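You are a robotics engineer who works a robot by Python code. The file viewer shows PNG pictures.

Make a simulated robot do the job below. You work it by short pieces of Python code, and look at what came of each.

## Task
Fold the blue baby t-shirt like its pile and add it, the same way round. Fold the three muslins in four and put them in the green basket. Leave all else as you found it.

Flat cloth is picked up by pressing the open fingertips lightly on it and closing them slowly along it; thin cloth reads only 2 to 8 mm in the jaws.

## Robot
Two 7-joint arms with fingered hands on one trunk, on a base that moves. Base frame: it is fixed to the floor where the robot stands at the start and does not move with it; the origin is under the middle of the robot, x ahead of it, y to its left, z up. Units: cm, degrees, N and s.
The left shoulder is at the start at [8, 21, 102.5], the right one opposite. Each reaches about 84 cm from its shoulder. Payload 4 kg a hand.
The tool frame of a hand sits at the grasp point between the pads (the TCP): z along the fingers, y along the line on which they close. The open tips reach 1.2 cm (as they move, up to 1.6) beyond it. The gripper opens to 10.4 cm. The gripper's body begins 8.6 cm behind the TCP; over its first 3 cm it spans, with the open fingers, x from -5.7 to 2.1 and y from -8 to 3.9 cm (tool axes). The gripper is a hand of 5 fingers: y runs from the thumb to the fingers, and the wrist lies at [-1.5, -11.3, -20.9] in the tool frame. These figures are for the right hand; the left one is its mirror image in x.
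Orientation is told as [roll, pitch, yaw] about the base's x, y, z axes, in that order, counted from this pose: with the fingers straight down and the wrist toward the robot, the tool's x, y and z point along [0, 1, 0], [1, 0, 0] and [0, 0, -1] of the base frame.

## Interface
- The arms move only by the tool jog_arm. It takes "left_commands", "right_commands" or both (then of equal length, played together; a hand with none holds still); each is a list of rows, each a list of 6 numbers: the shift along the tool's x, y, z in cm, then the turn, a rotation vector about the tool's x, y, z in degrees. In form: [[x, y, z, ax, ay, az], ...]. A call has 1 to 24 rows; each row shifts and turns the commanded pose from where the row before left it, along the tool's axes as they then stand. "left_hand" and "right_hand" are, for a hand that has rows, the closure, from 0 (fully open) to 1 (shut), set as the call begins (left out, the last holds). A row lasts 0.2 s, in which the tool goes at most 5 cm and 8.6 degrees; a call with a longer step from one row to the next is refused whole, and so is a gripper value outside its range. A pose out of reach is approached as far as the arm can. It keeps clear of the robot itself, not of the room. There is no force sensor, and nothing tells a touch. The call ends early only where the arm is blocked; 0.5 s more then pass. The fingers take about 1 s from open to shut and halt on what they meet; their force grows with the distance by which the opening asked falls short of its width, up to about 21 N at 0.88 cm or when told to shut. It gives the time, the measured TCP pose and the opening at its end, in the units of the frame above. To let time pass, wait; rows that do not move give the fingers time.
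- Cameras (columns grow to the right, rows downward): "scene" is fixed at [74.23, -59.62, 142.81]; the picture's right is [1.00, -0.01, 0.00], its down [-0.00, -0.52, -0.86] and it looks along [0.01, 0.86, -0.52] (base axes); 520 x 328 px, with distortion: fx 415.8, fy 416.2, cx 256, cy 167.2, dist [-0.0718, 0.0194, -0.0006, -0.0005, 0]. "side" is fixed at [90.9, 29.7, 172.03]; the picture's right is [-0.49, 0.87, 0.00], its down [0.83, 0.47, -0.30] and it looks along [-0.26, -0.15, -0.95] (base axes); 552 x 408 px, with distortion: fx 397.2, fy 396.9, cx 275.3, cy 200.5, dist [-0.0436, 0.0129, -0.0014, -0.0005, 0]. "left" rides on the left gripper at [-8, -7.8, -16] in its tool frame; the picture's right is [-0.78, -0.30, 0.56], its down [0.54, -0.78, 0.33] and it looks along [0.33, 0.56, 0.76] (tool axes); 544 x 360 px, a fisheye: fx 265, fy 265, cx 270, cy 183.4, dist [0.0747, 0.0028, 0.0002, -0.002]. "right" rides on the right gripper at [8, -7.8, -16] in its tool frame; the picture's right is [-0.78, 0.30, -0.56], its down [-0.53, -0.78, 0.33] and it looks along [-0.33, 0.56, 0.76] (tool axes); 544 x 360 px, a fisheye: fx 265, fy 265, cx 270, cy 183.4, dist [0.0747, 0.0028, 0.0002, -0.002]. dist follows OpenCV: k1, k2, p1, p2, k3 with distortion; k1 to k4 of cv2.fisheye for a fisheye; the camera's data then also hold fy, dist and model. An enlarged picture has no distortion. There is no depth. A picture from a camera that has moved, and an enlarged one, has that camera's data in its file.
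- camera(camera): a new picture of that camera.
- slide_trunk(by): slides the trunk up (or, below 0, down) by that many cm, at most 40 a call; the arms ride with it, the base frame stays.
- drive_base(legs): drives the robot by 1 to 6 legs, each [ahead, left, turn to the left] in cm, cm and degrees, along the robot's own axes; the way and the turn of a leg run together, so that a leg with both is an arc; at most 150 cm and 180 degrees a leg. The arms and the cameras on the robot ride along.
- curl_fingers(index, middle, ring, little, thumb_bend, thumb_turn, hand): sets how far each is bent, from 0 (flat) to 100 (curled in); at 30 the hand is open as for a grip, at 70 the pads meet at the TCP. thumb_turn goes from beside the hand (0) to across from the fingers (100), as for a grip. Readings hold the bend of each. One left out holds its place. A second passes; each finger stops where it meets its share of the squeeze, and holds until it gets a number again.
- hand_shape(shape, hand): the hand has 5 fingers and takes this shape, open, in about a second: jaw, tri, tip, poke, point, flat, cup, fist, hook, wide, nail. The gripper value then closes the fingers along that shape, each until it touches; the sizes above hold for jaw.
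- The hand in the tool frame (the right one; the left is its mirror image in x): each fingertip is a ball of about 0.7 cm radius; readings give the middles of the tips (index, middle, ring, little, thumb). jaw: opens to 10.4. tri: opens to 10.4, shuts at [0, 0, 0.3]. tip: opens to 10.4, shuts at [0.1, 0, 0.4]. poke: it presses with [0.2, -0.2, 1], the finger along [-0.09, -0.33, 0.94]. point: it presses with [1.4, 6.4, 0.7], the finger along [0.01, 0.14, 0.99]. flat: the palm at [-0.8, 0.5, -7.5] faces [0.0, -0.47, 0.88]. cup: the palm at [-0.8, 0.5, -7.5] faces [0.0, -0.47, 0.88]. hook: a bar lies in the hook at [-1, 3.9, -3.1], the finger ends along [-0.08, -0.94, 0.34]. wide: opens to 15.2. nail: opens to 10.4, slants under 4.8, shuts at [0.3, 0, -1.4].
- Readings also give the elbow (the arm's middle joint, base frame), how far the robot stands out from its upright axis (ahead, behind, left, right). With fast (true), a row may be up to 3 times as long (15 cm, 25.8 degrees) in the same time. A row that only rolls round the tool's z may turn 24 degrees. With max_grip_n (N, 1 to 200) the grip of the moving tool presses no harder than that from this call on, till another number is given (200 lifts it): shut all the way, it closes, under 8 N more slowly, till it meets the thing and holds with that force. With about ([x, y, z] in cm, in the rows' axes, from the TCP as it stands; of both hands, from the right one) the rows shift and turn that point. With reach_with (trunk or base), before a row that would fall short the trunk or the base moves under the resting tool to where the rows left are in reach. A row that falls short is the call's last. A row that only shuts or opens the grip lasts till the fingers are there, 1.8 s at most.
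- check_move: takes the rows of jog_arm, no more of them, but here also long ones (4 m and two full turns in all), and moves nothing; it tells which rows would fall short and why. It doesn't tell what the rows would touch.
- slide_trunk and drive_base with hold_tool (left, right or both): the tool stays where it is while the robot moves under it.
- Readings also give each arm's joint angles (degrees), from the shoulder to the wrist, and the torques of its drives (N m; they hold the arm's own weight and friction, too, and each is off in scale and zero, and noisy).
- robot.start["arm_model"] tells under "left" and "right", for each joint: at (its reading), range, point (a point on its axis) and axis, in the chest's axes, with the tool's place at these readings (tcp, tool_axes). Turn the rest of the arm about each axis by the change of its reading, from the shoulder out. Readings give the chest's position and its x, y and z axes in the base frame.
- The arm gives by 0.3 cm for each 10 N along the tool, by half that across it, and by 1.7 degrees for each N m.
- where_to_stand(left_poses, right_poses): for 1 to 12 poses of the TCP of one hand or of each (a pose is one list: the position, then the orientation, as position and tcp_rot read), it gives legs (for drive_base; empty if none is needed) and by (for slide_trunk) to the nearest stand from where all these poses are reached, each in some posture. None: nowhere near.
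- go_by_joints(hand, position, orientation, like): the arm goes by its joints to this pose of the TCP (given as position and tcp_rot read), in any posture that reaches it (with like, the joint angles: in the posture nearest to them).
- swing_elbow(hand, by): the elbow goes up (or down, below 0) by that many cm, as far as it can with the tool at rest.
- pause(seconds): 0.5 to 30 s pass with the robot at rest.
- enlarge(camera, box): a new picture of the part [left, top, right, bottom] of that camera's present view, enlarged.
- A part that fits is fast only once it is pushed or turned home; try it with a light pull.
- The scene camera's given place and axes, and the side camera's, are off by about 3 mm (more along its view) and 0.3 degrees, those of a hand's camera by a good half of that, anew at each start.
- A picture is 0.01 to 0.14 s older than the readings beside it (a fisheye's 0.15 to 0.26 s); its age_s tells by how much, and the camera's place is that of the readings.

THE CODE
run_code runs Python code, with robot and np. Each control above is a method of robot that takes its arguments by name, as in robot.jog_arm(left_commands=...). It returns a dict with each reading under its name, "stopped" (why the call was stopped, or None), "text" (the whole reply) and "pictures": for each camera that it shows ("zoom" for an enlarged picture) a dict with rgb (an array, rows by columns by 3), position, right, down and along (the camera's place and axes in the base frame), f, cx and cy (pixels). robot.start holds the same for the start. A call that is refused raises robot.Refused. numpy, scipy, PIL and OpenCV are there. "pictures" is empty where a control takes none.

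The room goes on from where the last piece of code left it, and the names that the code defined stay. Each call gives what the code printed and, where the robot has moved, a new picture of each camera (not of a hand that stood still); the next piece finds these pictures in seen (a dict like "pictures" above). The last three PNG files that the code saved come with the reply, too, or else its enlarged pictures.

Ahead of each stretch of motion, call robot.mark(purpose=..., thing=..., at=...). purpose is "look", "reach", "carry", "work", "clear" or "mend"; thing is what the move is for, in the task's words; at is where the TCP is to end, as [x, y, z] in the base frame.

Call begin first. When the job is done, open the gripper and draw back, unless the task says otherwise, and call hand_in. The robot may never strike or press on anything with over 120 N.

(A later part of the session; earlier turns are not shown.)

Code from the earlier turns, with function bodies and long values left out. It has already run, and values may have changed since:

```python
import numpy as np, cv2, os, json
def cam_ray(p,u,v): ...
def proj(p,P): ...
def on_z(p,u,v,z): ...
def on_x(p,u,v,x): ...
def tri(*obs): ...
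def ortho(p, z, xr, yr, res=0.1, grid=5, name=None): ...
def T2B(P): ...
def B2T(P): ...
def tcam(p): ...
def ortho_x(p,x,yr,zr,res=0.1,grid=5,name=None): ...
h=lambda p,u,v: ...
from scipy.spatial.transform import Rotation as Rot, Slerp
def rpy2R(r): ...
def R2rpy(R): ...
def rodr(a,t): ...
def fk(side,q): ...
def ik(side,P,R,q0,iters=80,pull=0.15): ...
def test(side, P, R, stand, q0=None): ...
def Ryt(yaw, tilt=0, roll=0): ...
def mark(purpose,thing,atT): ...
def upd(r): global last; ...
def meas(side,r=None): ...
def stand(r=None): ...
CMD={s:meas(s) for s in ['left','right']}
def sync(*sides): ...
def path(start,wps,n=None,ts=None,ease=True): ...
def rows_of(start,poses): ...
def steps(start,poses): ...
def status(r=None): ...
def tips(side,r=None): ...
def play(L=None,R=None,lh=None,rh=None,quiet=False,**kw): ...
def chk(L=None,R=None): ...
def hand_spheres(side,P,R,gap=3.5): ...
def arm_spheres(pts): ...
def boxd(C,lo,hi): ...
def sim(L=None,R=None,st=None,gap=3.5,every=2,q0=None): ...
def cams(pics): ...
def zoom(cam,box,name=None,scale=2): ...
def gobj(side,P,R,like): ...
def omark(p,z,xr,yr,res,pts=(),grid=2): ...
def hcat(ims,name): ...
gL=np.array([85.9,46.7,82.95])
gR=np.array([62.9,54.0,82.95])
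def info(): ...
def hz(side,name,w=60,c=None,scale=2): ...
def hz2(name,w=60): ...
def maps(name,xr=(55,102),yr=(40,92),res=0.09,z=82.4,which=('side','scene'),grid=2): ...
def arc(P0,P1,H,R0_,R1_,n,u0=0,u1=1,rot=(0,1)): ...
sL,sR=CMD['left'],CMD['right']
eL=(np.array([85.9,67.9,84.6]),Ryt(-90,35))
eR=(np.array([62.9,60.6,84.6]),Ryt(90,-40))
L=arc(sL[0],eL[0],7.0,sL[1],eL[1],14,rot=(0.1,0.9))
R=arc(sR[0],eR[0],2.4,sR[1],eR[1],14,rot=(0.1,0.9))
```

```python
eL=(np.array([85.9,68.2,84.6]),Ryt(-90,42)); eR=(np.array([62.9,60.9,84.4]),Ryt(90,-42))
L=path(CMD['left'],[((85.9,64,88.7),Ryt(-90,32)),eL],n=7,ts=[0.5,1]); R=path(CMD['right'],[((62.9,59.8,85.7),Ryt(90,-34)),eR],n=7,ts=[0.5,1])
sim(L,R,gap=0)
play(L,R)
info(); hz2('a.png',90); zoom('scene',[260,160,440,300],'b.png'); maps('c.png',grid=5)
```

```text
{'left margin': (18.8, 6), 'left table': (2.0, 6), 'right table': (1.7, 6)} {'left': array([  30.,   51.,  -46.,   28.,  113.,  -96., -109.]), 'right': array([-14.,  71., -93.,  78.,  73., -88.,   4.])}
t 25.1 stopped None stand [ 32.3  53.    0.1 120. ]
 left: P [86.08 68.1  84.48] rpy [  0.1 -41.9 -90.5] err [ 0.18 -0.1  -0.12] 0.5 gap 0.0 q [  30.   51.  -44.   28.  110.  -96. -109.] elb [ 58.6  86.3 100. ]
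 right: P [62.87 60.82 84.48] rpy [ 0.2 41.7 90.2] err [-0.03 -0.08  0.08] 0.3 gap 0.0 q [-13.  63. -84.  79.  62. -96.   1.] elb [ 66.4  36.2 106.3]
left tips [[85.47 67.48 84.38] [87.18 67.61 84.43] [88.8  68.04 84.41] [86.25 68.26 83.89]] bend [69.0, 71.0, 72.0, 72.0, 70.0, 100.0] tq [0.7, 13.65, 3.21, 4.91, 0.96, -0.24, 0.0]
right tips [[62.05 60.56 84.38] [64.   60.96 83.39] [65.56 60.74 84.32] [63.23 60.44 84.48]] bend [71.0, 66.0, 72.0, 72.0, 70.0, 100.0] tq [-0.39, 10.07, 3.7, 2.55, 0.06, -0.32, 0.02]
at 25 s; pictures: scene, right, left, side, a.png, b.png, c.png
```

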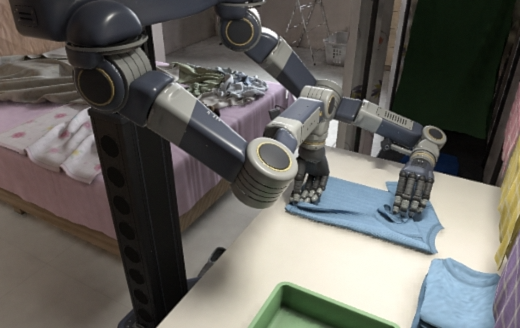

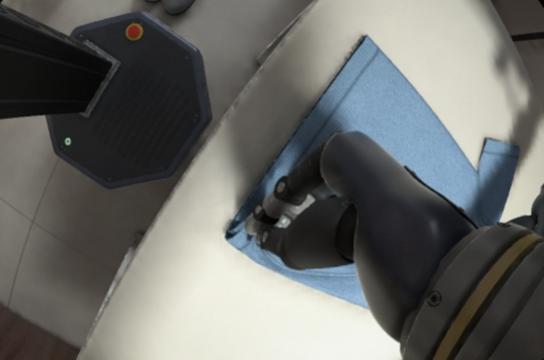

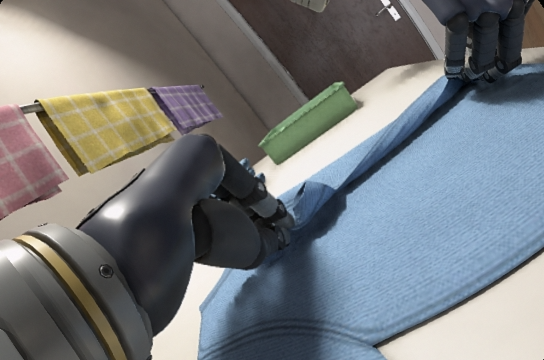

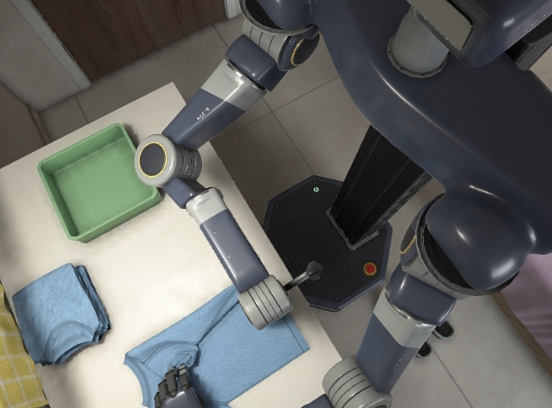

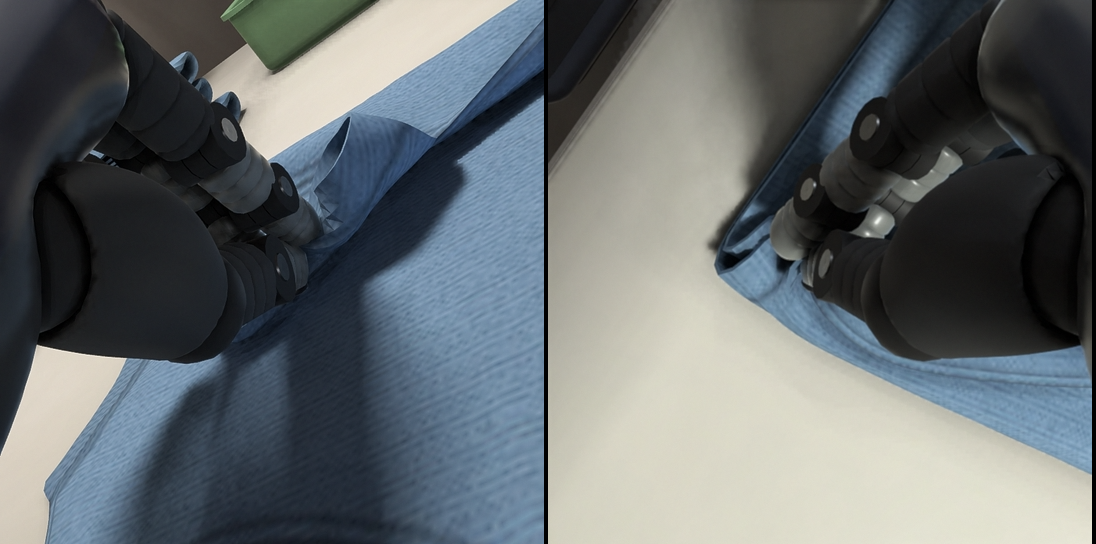

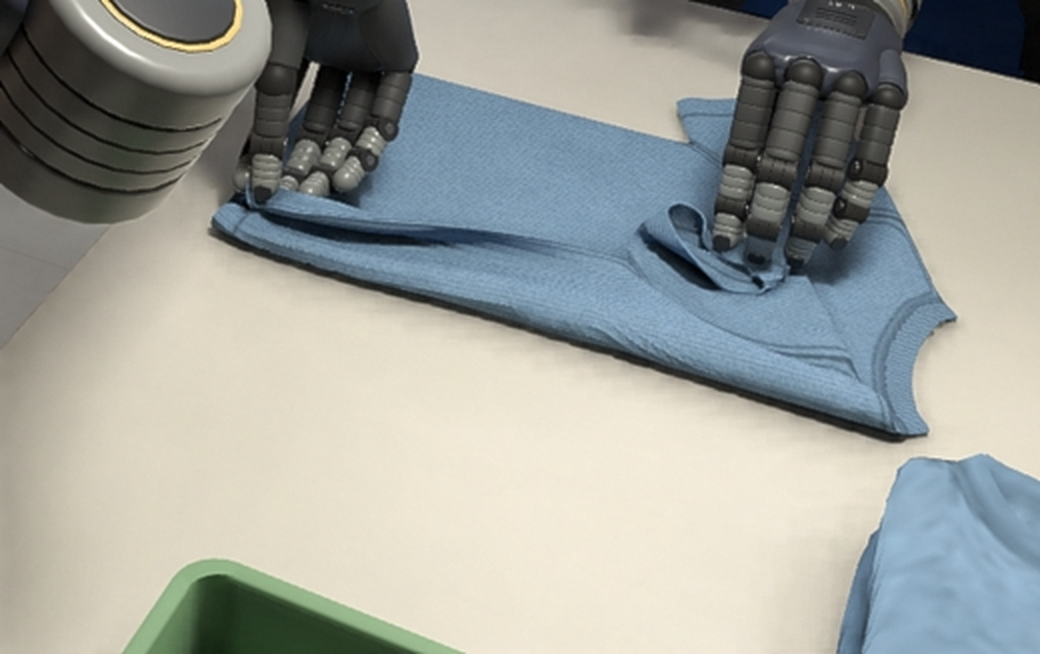

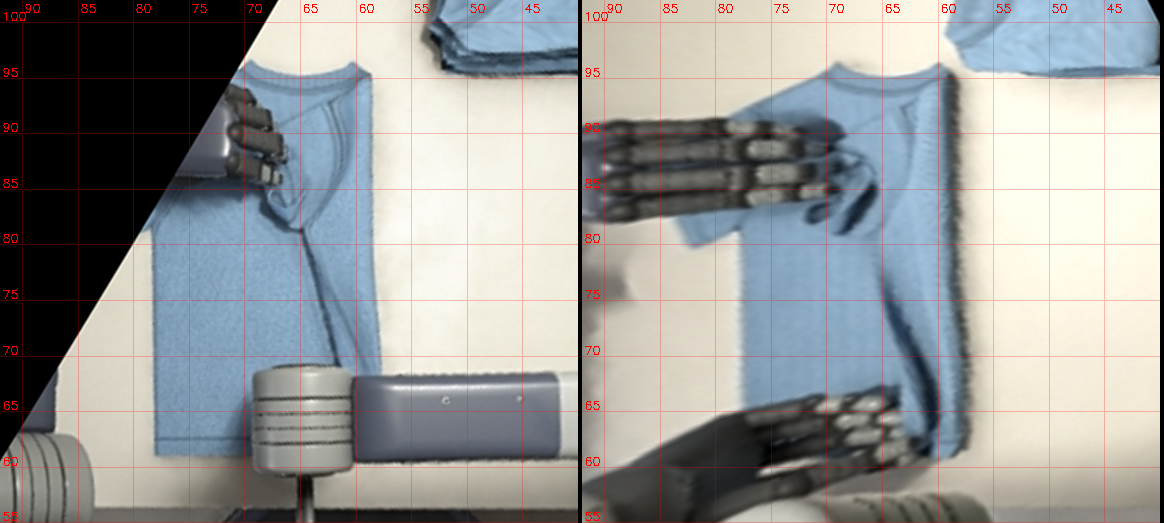

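```python
mark('clear','blue baby t-shirt',(85.9,76,89))
L=path(CMD['left'],[((85.9,67.6,85.0),Ryt(-90,42)),((85.9,70.5,85.4),Ryt(-90,40)),((85.9,77,89),Ryt(-90,20))],n=9,ts=[0.25,0.55,1],ease=False)
R=path(CMD['right'],[((62.9,61.0,84.9),Ryt(90,-42)),((62.9,63.5,85.3),Ryt(90,-40)),((62.9,70,89),Ryt(90,-20))],n=9,ts=[0.25,0.55,1],ease=False)
sim(L,R,gap=2)
play(L,R,lh=0.8,rh=0.8)
zoom('scene',[260,160,440,300],'b.png'); maps('c.png',grid=5)
```

```text
{'left margin': (17.2, 4), 'left table': (1.8, 0), 'right margin': (22.3, 0), 'right table': (1.6, 0), 'arms': (6.8, 4)} {'left': array([ 43.,  60., -57.,  44., 103., -95., -95.]), 'right': array([-13.,  73., -86.,  81.,  71., -74.,   4.])}
t 27.9 stopped None stand [ 32.3  53.1   0.1 120.1]
 left: P [86.04 76.98 88.97] rpy [  0.  -20.  -90.2] err [ 0.14 -0.02 -0.03] 0.2 gap 2.17 q [ 42.  58. -52.  45.  99. -97. -94.] elb [ 57.3  91.7 102.9]
 right: P [62.84 69.98 88.94] rpy [ 0.4 20.1 90.2] err [-0.06 -0.02 -0.06] 0.4 gap 2.14 q [-15.  64. -75.  82.  62. -83.   1.] elb [ 66.8  37.  106.6]
at 28 s; pictures: scene, right, left, side, b.png, c.png
```

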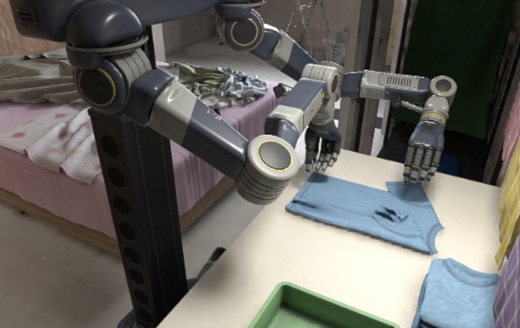

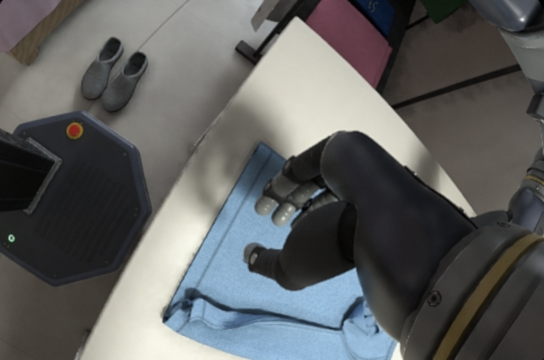

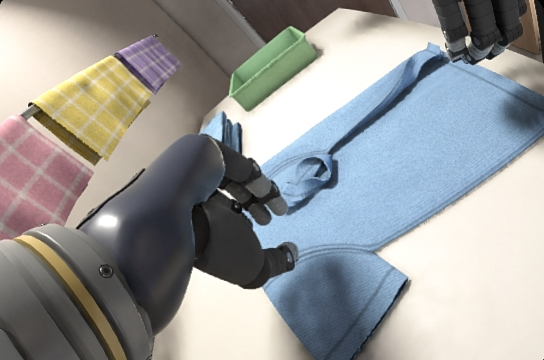

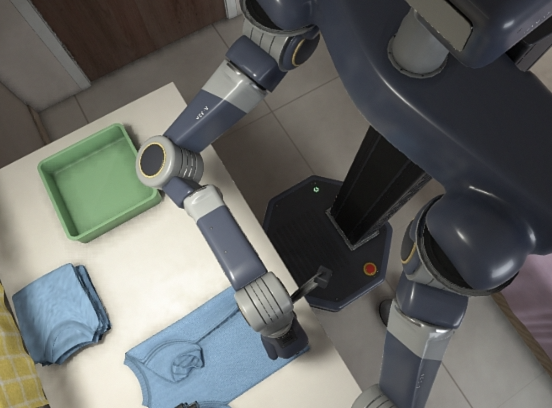

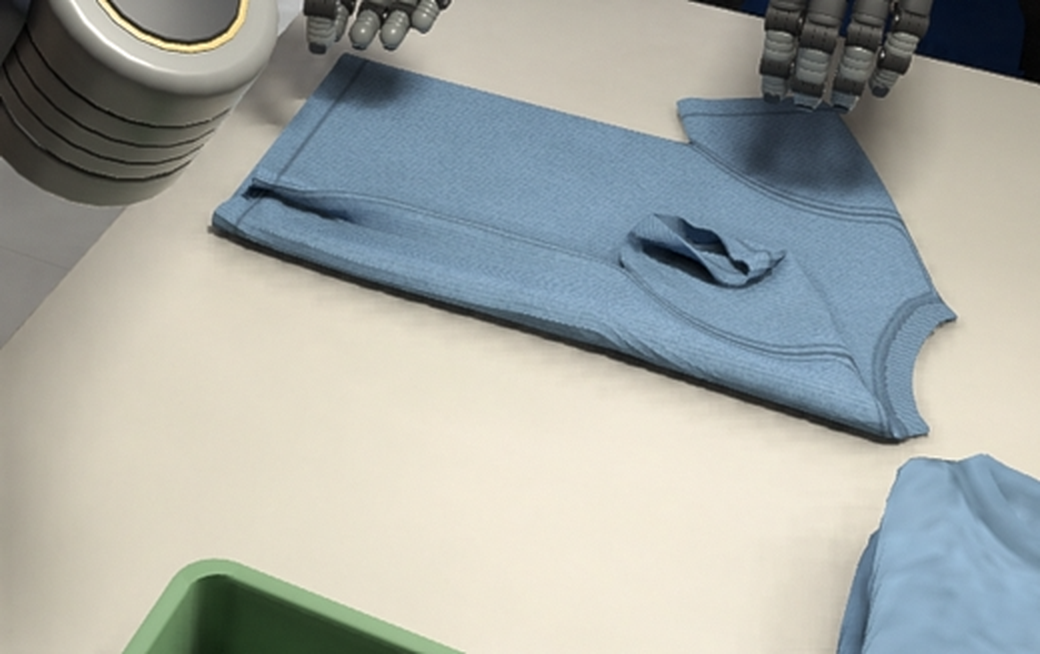

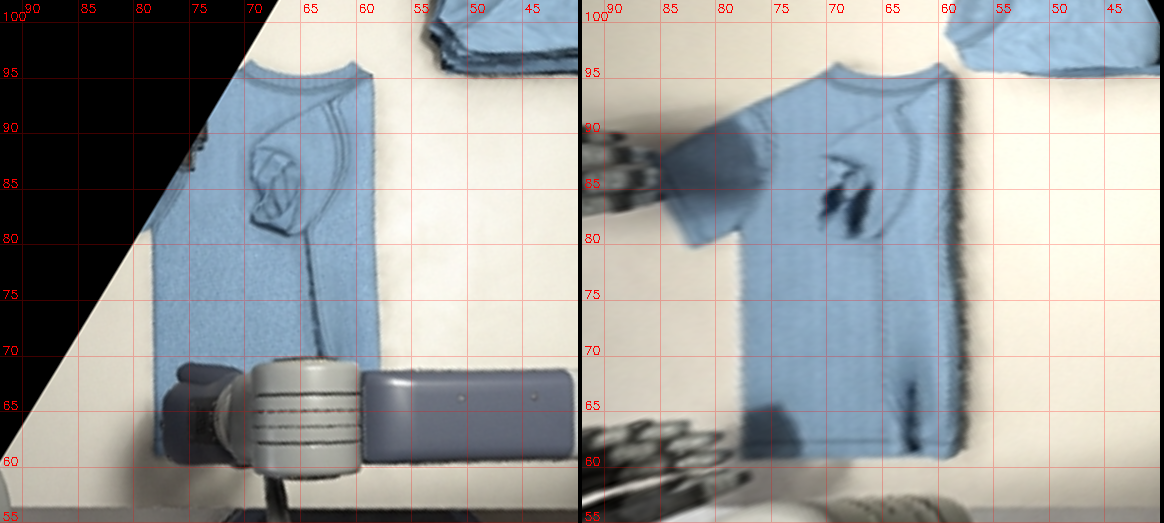

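```python
a=hz('left',None,40,c=(85,67,83)); b=hz('right',None,45,c=(64,61,83)); hcat([a['rgb'],b['rgb']],'a.png')
Zs1=zoom('side',[140,320,230,400],'b.png')
hcat([ortho(b,82.8,(58,72),(55,69),0.03,1),ortho(Zs1,83.0,(78,94),(57,73),0.03,1)],'c.png')
```

```text
at 28 s; pictures: a.png, b.png, c.png
```

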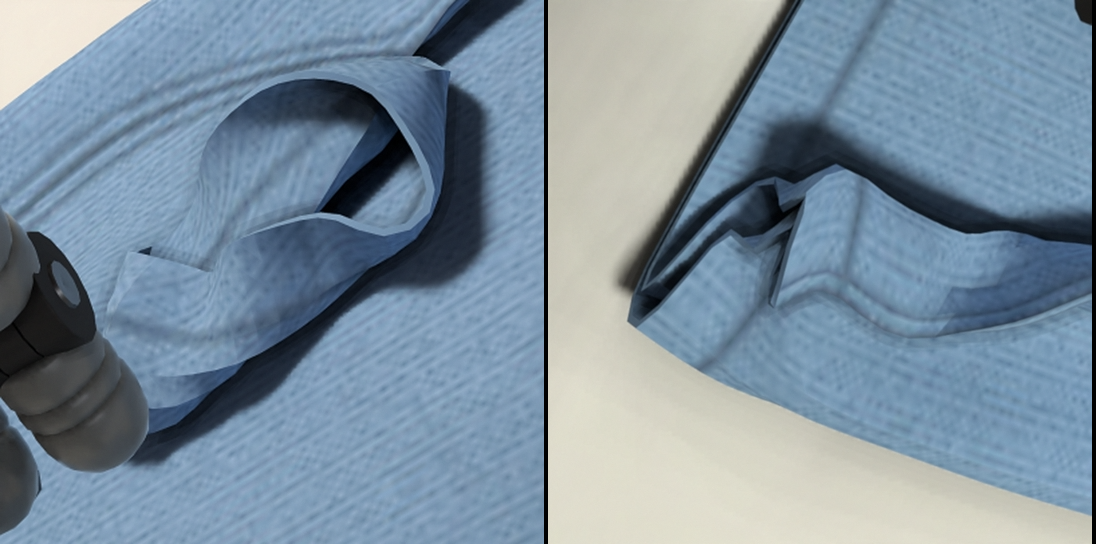

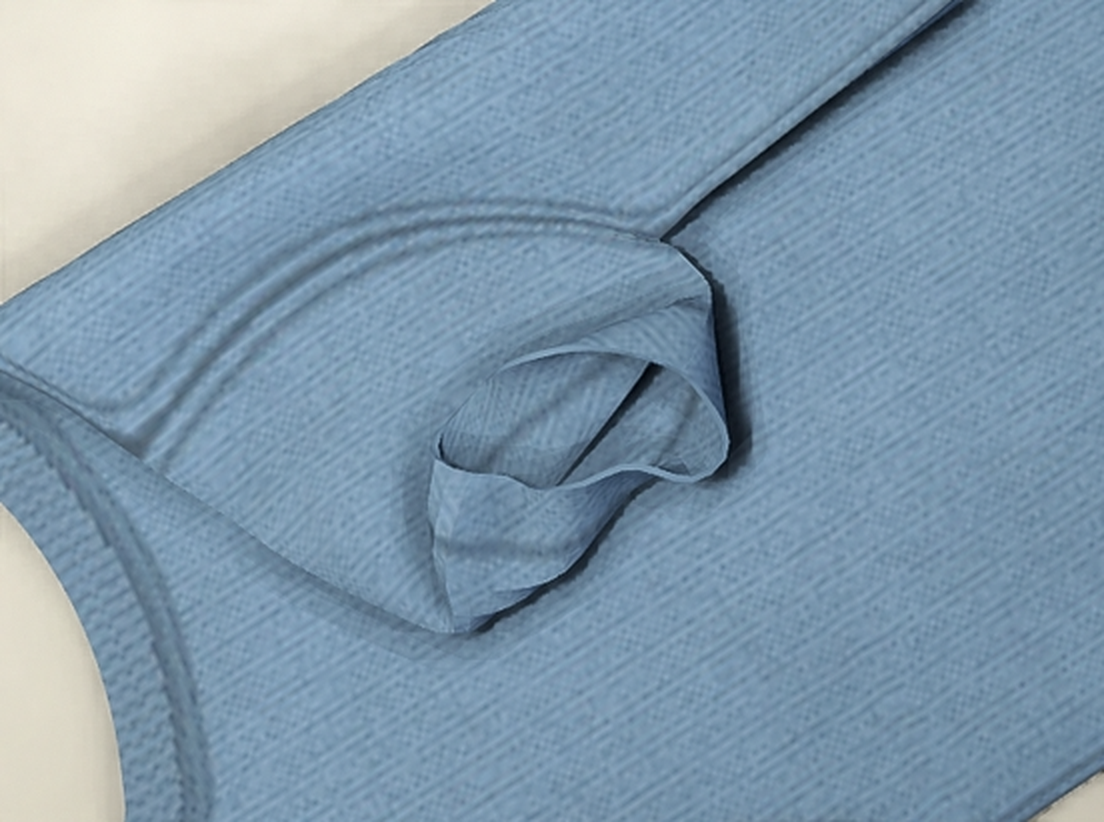

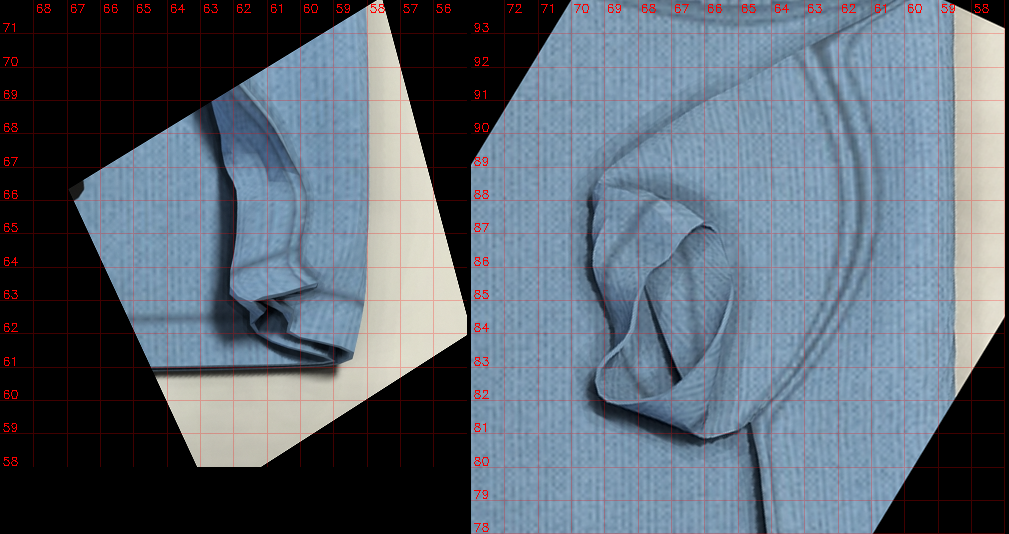

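```python
print('armpit',tri(h(Zs1,663,239),(a,413,55)))
print('tip',tri(h(Zs1,436,456),(a,128,252)))
print('cuff low',tri(h(Zs1,728,452),(a,449,70)))
c1=zoom('scene',[275,185,325,225],'a.png'); c2=hz('left','b.png',30,c=(64,61,83))
c3=zoom('scene',[355,190,425,245],'c.png')
```

```text
armpit (array([81.2, 64.7, 83.3]), [0.04, 0.04])
tip (array([86.9, 66. , 84.2]), [0.09, 0.09])
cuff low (array([80.9, 69.2, 86.1]), [0.57, 0.57])
at 28 s; pictures: a.png, b.png, c.png
```

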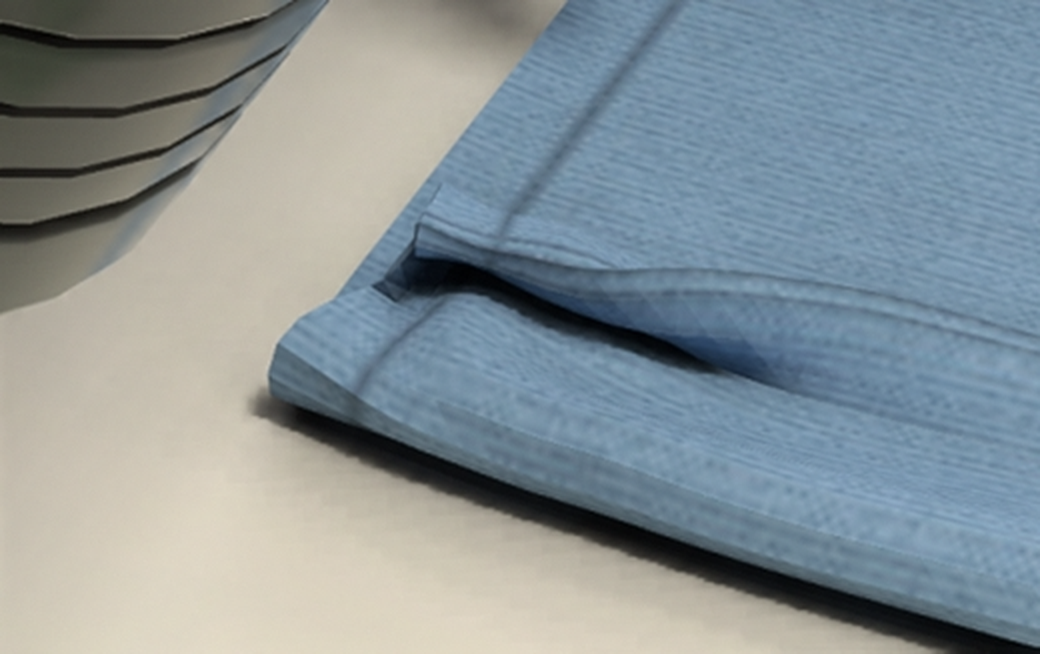

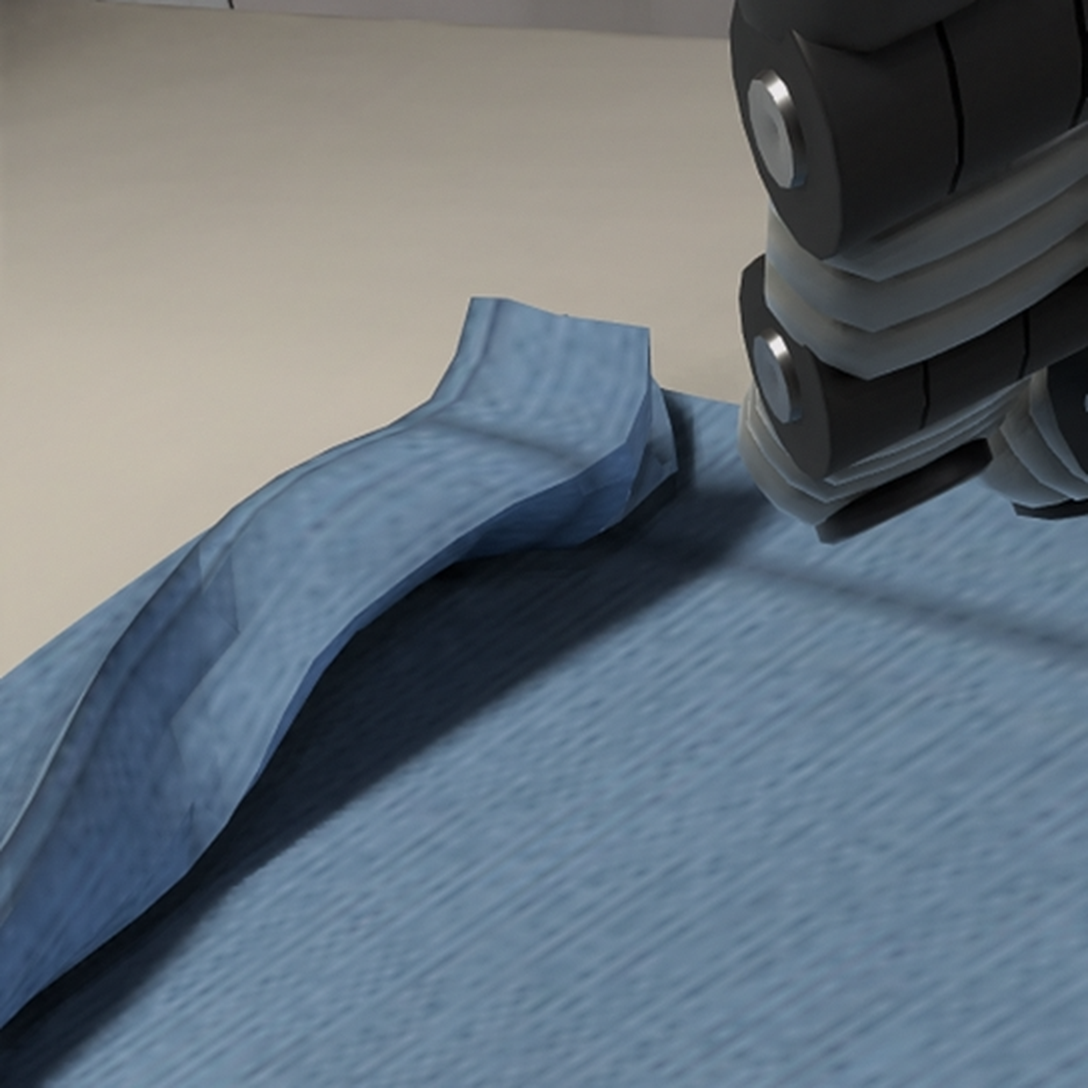

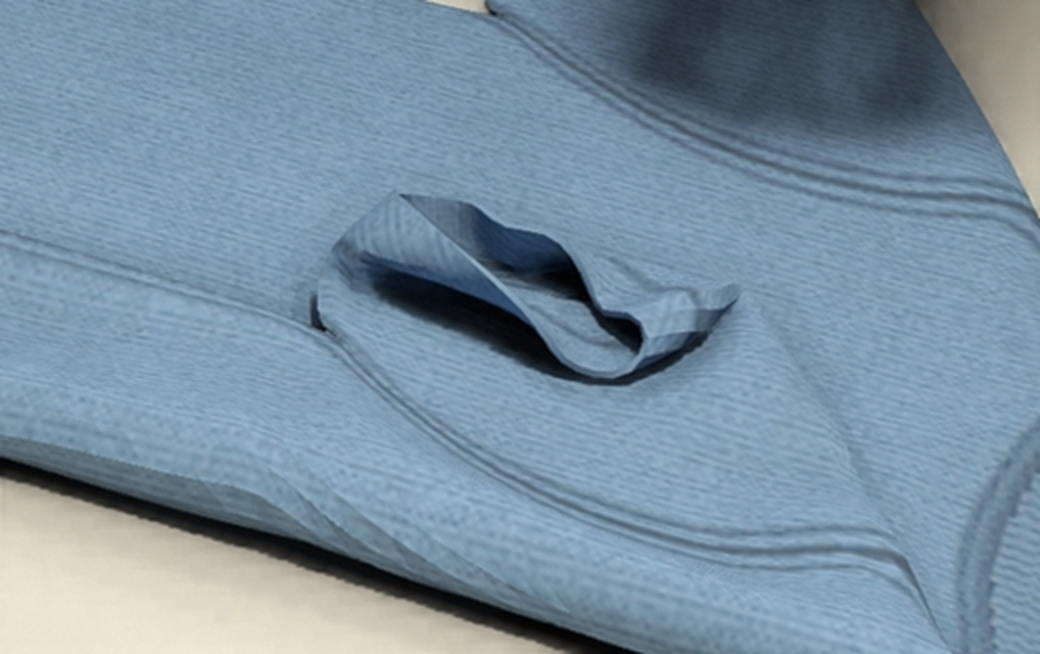

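```python
mark('mend','blue baby t-shirt',(84.5,76,84.5))
L=path(CMD['left'],[((84.8,67,88.6),Ryt(-90,-5)),((84.5,63.4,86.2),Ryt(-90,-15)),((84.5,64.2,84.8),Ryt(-90,-15))],n=7,ts=[0.5,0.8,1])
R=path(CMD['right'],[((63.2,62,88.4),Ryt(90,3)),((63.4,59.3,86.2),Ryt(90,15)),((63.4,59.9,84.8),Ryt(90,15))],n=7,ts=[0.5,0.8,1])
L+=path(L[-1],[((84.5,70,84.7),Ryt(-90,-15)),((84.5,76,84.45),Ryt(-90,-15))],n=8,ease=False)
R+=path(R[-1],[((63.4,63.5,84.65),Ryt(90,15)),((63.4,67.5,84.35),Ryt(90,15))],n=8,ease=False)
L+=path(L[-1],[((85,79.5,86.3),Ryt(-90,-6)),((85.7,83.2,85.6),Ryt(-90,0))],n=5)
R+=path(R[-1],[((63,71.5,86.3),Ryt(90,6)),((62.6,76.0,85.6),Ryt(90,0))],n=5)
sim(L,R,gap=2)
play(L,R)
zoom('scene',[260,160,440,300],'b.png'); maps('c.png',grid=5)
```

```text
{'left margin': (23.0, 0), 'left table': (3.6, 14), 'left pile': (7.8, 4), 'right table': (3.5, 14), 'right basket': (7.6, 18)} {'left': array([ 47.,  67., -76.,  48., 101., -87., -94.]), 'right': array([-13.,  50., -71.,  82.,  51., -62.,  -6.])}
t 32.5 stopped None stand [ 32.3  53.1   0.1 120. ]
 left: P [85.83 83.   85.54] rpy [  0.3   0.  -90.4] err [ 0.13 -0.2  -0.06] 0.5 gap 2.17 q [ 45.  62. -61.  49.  87. -93. -94.] elb [ 56.9  93.8 105. ]
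 right: P [62.67 75.87 85.74] rpy [ 0.2  0.  90. ] err [ 0.07 -0.13  0.14] 0.2 gap 2.05 q [-12.  52. -73.  83.  52. -62.  -5.] elb [ 63.2  35.1 101. ]
at 32 s; pictures: scene, right, left, side, b.png, c.png
```

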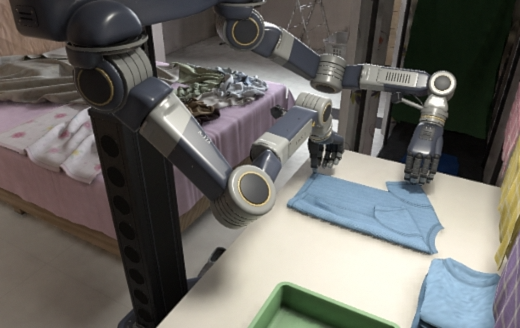

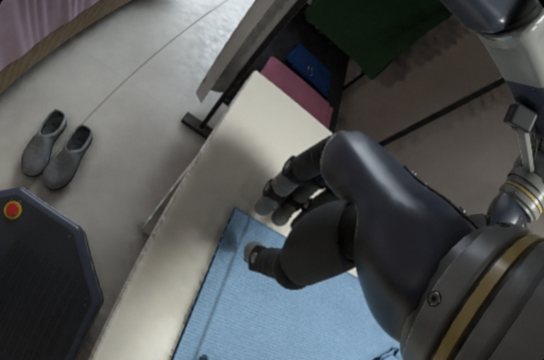

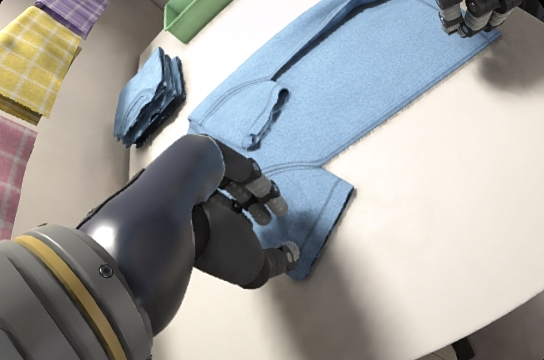

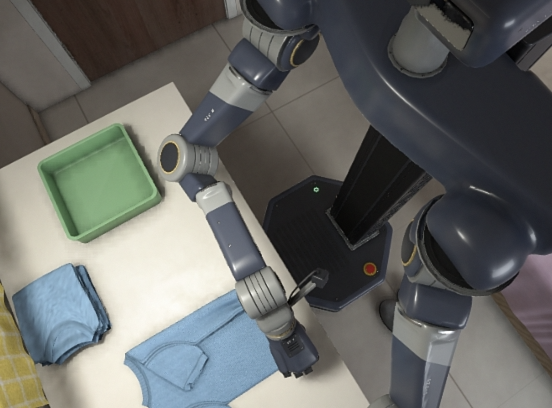

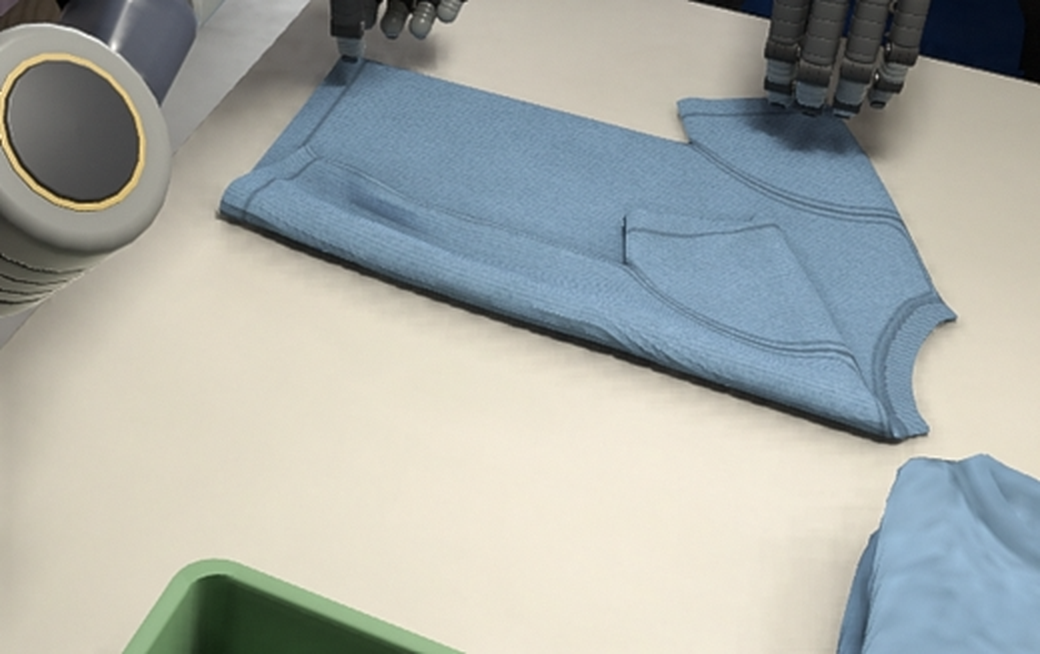

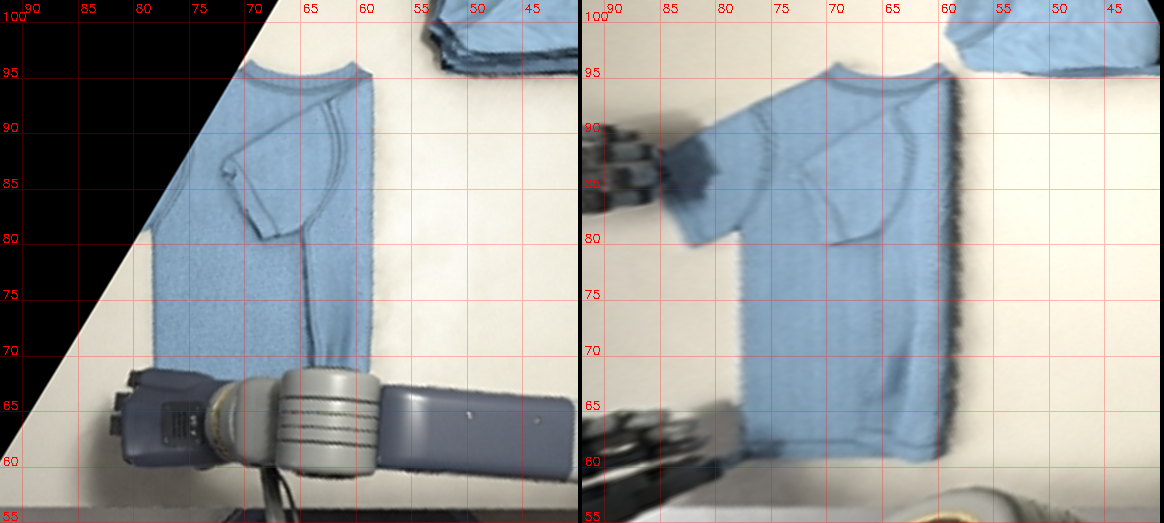

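```python
C=cams(seen)
hcat([omark(C['left'],82.35,(76,96),(70,90),0.035,tips('left')),omark(C['right'],82.35,(54,74),(64,84),0.035,tips('right'))],'a.png')
```

```text
at 32 s; pictures: a.png
```

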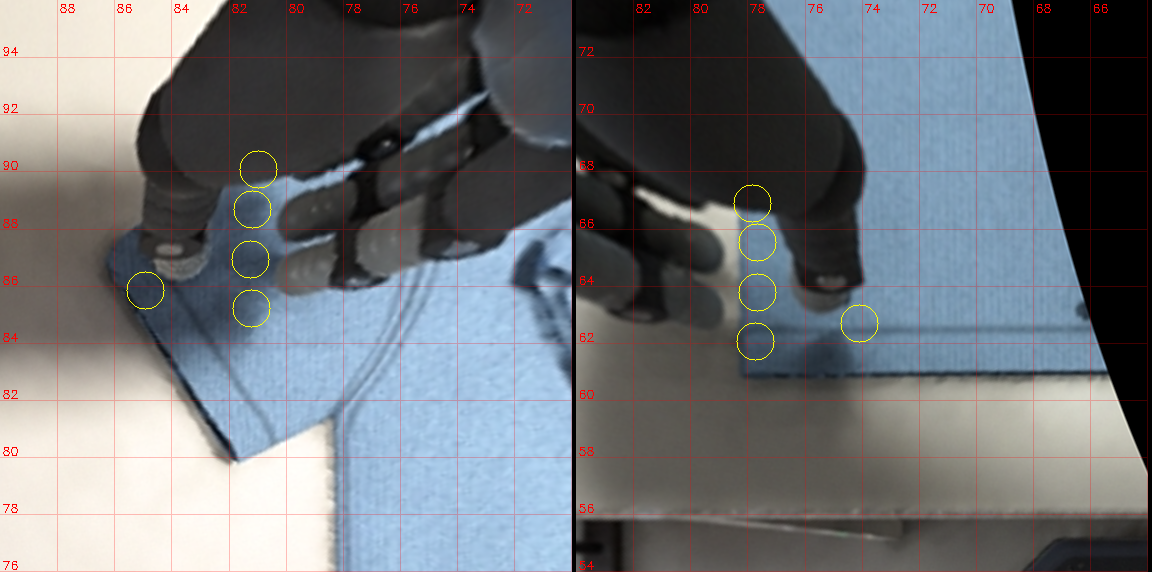

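```python
sync()
gL=np.array([86.2,83.6,82.95]); gR=np.array([62.7,76.1,82.95])
mark('reach','blue baby t-shirt',gL)
L=path(CMD['left'],[(gL+[0,0,1.2],Ryt(-90)),(gL,Ryt(-90))],n=4,ts=[0.5,1]); R=path(CMD['right'],[(gR+[0,0,1.2],Ryt(90)),(gR,Ryt(90))],n=4,ts=[0.5,1])
play(L,R,lh=0.69,rh=0.69); info()
mark('work','blue baby t-shirt',gL+[0,-1.4,0])
L=path(CMD['left'],[(gL+[0,-1.4,0],Ryt(-90))],n=5,ease=False); R=path(CMD['right'],[(gR+[0,-1.4,0],Ryt(90))],n=5,ease=False)
play(L,R,lh=1,rh=1,max_grip_n=7); info()
hz2('a.png'); maps('c.png',grid=5)
```

```text
t 33.7 stopped None stand [ 32.2  53.    0.1 120.1]
 left: P [86.23 83.66 83.33] rpy [ -0.1  -0.3 -90. ] err [0.03 0.06 0.38] 0.3 gap 3.28 q [ 44.  62. -62.  43.  89. -91. -98.] elb [ 57.6  93.3 105.1]
 right: P [62.57 76.31 83.33] rpy [ 0.1  0.  90. ] err [-0.13  0.21  0.38] 0.1 gap 3.12 q [-13.  50. -74.  80.  51. -58.  -7.] elb [ 62.4  35.1 100. ]
left tips [[85.65 81.38 82.92] [87.25 81.29 82.91] [89.06 81.34 83.26] [86.25 86.06 83.06]] bend [58.0, 58.0, 57.0, 58.0, 57.0, 100.0] tq [0.32, 11.91, 2.74, 2.7, -0.18, 0.44, -0.08]
right tips [[61.9  78.61 82.97] [63.67 78.61 82.98] [65.44 78.55 83.31] [62.65 73.92 83.02]] bend [58.0, 58.0, 58.0, 58.0, 58.0, 100.0] tq [-0.97, 7.65, 2.16, 1.84, -0.04, 0.3, 0.05]
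t 35.2 stopped None stand [ 32.1  53.1   0.2 120.1]
 left: P [86.34 82.28 83.36] rpy [ -0.1  -0.1 -89.9] err [0.14 0.08 0.41] 0.2 gap 0.01 q [ 43.  61. -62.  45.  88. -90. -95.] elb [ 57.7  93.1 104.9]
 right: P [62.55 74.81 83.39] rpy [-0.1 -0.4 90.1] err [-0.15  0.11  0.44] 0.4 gap 0.0 q [-10.  48. -75.  82.  51. -59.  -8.] elb [62.2 33.9 99.9]
left tips [[85.77 81.91 82.88] [87.42 81.89 82.86] [89.21 82.24 83.29] [86.39 83.35 82.91]] bend [69.0, 70.0, 72.0, 71.0, 70.0, 100.0] tq [0.17, 10.09, 2.38, 2.45, -0.22, 0.63, -0.06]
right tips [[61.98 75.27 82.91] [63.72 75.27 82.86] [65.36 74.89 83.28] [62.57 73.6  82.92]] bend [69.0, 70.0, 71.0, 71.0, 69.0, 100.0] tq [-0.53, 6.55, 1.39, 1.88, -0.04, -0.32, -0.06]
at 36 s; pictures: scene, right, left, side, a.png, c.png
```

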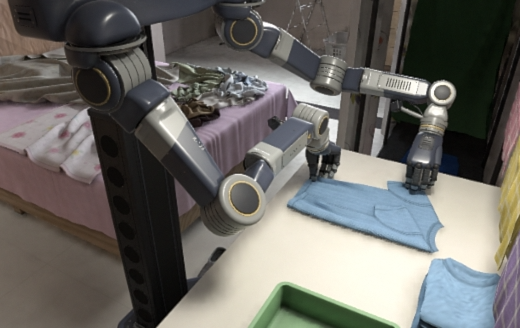

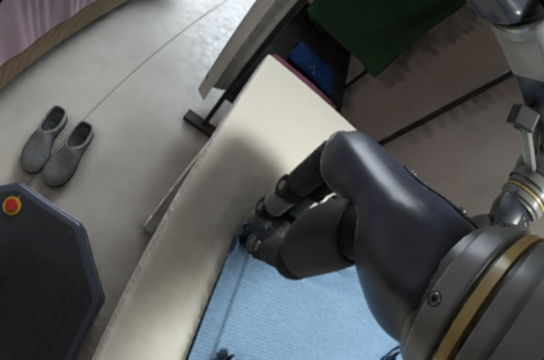

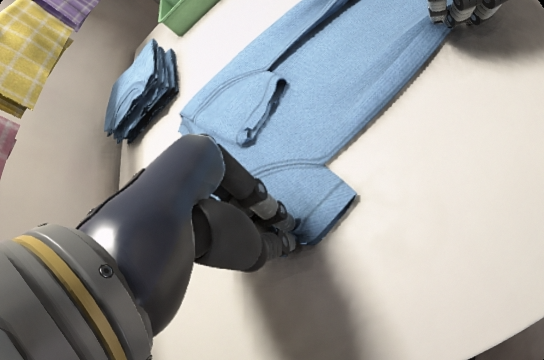

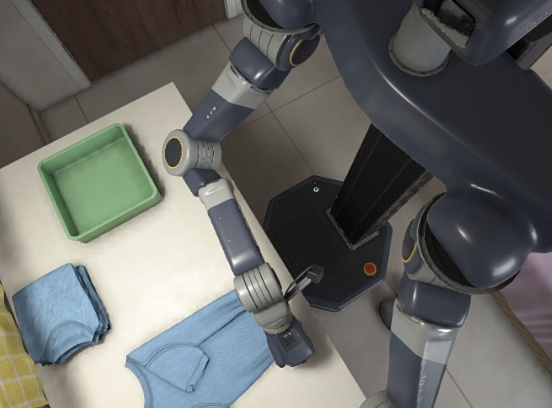

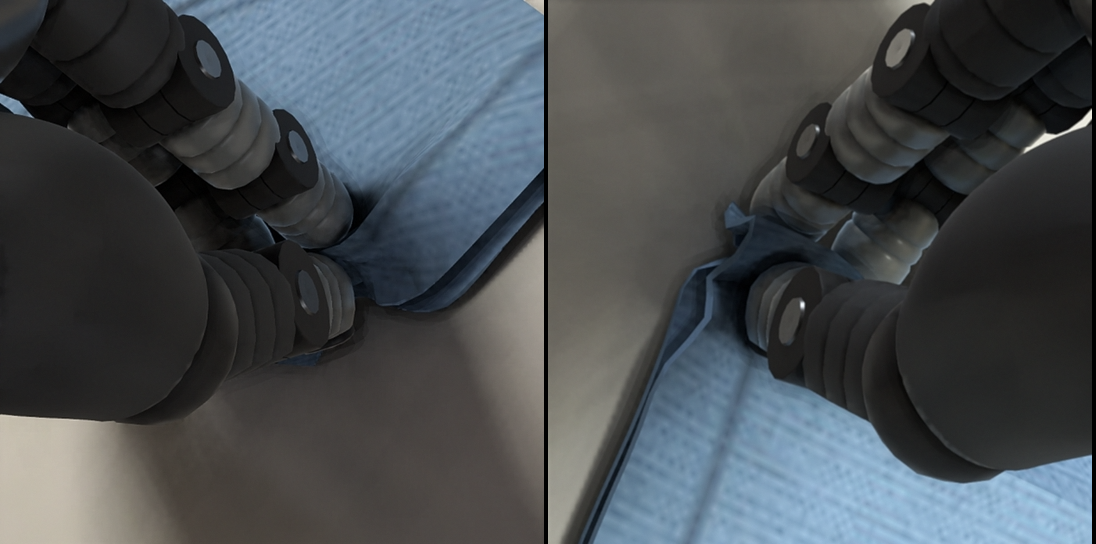

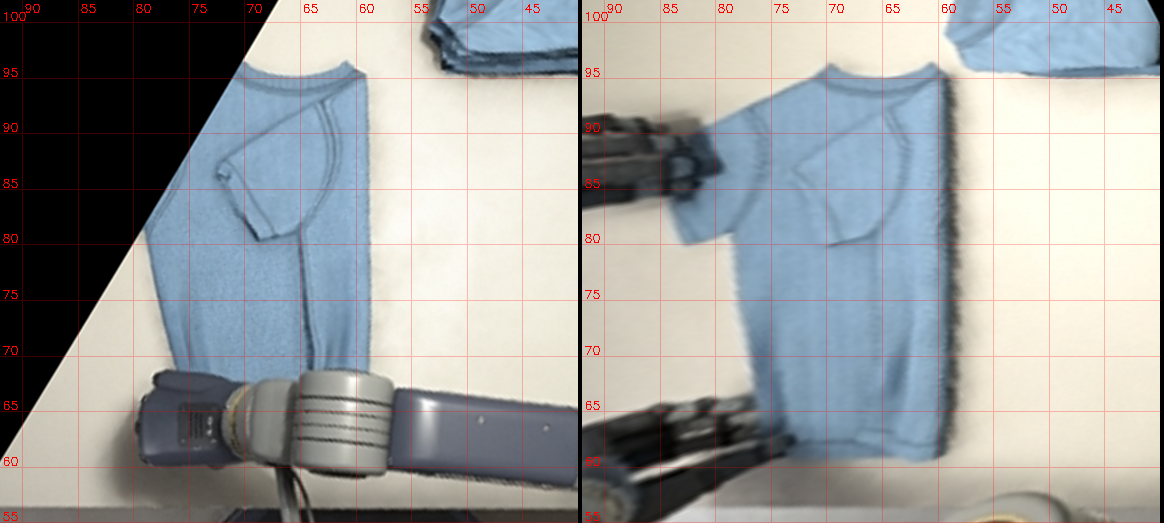

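```python
sL,sR=CMD['left'],CMD['right']
eL=(np.array([86.2,65.1,85.1]),Ryt(-90,-42)); eR=(np.array([62.7,70.8,84.4]),Ryt(90,42))
L=arc(sL[0],eL[0],6.0,sL[1],eL[1],14,rot=(0.1,0.95)); R=arc(sR[0],eR[0],2.0,sR[1],eR[1],14,rot=(0.1,0.95))
sim(L,R,gap=0); chk(L,R)
mark('work','blue baby t-shirt',eL[0])
play(L,R,lh=1,rh=1,max_grip_n=14)
info(); hz2('a.png',90); zoom('scene',[260,160,440,300],'b.png'); maps('c.png',grid=5)
```

```text
{'left table': (2.4, 13), 'left pile': (5.4, 13), 'right table': (1.8, 13), 'right basket': (7.8, 0)} {'left': array([ 11.,  76., -93.,  55.,  77., -83., -45.]), 'right': array([ 39.,  14., -87.,  88.,  89., -44., -80.])}
every row is in reach
left fingertips at the last pose, as now bent (base frame): [[106.7, 15.2, 84.6], [108.1, 14.3, 84.5], [109.6, 13.5, 85.0], [110.4, 11.9, 85.8], [107.7, 15.6, 85.4]]
right fingertips at the last pose, as now bent (base frame): [[89.0, 32.1, 84.3], [90.5, 31.3, 84.2], [91.7, 30.0, 84.3], [92.6, 28.6, 85.4], [89.0, 30.8, 83.4]]
t 39.5 stopped None stand [ 32.4  52.8   0.1 120. ]
 left: P [86.21 65.05 85.06] rpy [ -0.4  42.2 -90.4] err [ 0.01 -0.05 -0.04] 0.4 gap 0.01 q [ 11.  70. -81.  56.  65. -90. -46.] elb [ 67.   81.8 109.2]
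 right: P [62.68 70.74 84.47] rpy [ -0.1 -41.7  90. ] err [-0.02 -0.06  0.07] 0.3 gap 0.0 q [ 41.  18. -94.  89.  92. -38. -79.] elb [46.  24.2 91.5]
left tips [[85.57 65.17 84.62] [87.35 65.03 84.62] [89.08 65.06 84.97] [86.47 65.95 85.3 ]] bend [70.0, 71.0, 72.0, 72.0, 70.0, 100.0] tq [0.99, 14.32, 4.56, 2.65, -0.27, 0.16, -0.01]
right tips [[61.9  71.27 84.39] [63.67 70.96 84.32] [65.52 70.84 84.47] [62.58 70.18 83.55]] bend [68.0, 71.0, 71.0, 72.0, 69.0, 100.0] tq [-0.82, 2.01, 1.26, 5.38, 0.55, 0.18, 0.08]
at 40 s; pictures: scene, right, left, side, a.png, b.png, c.png
```

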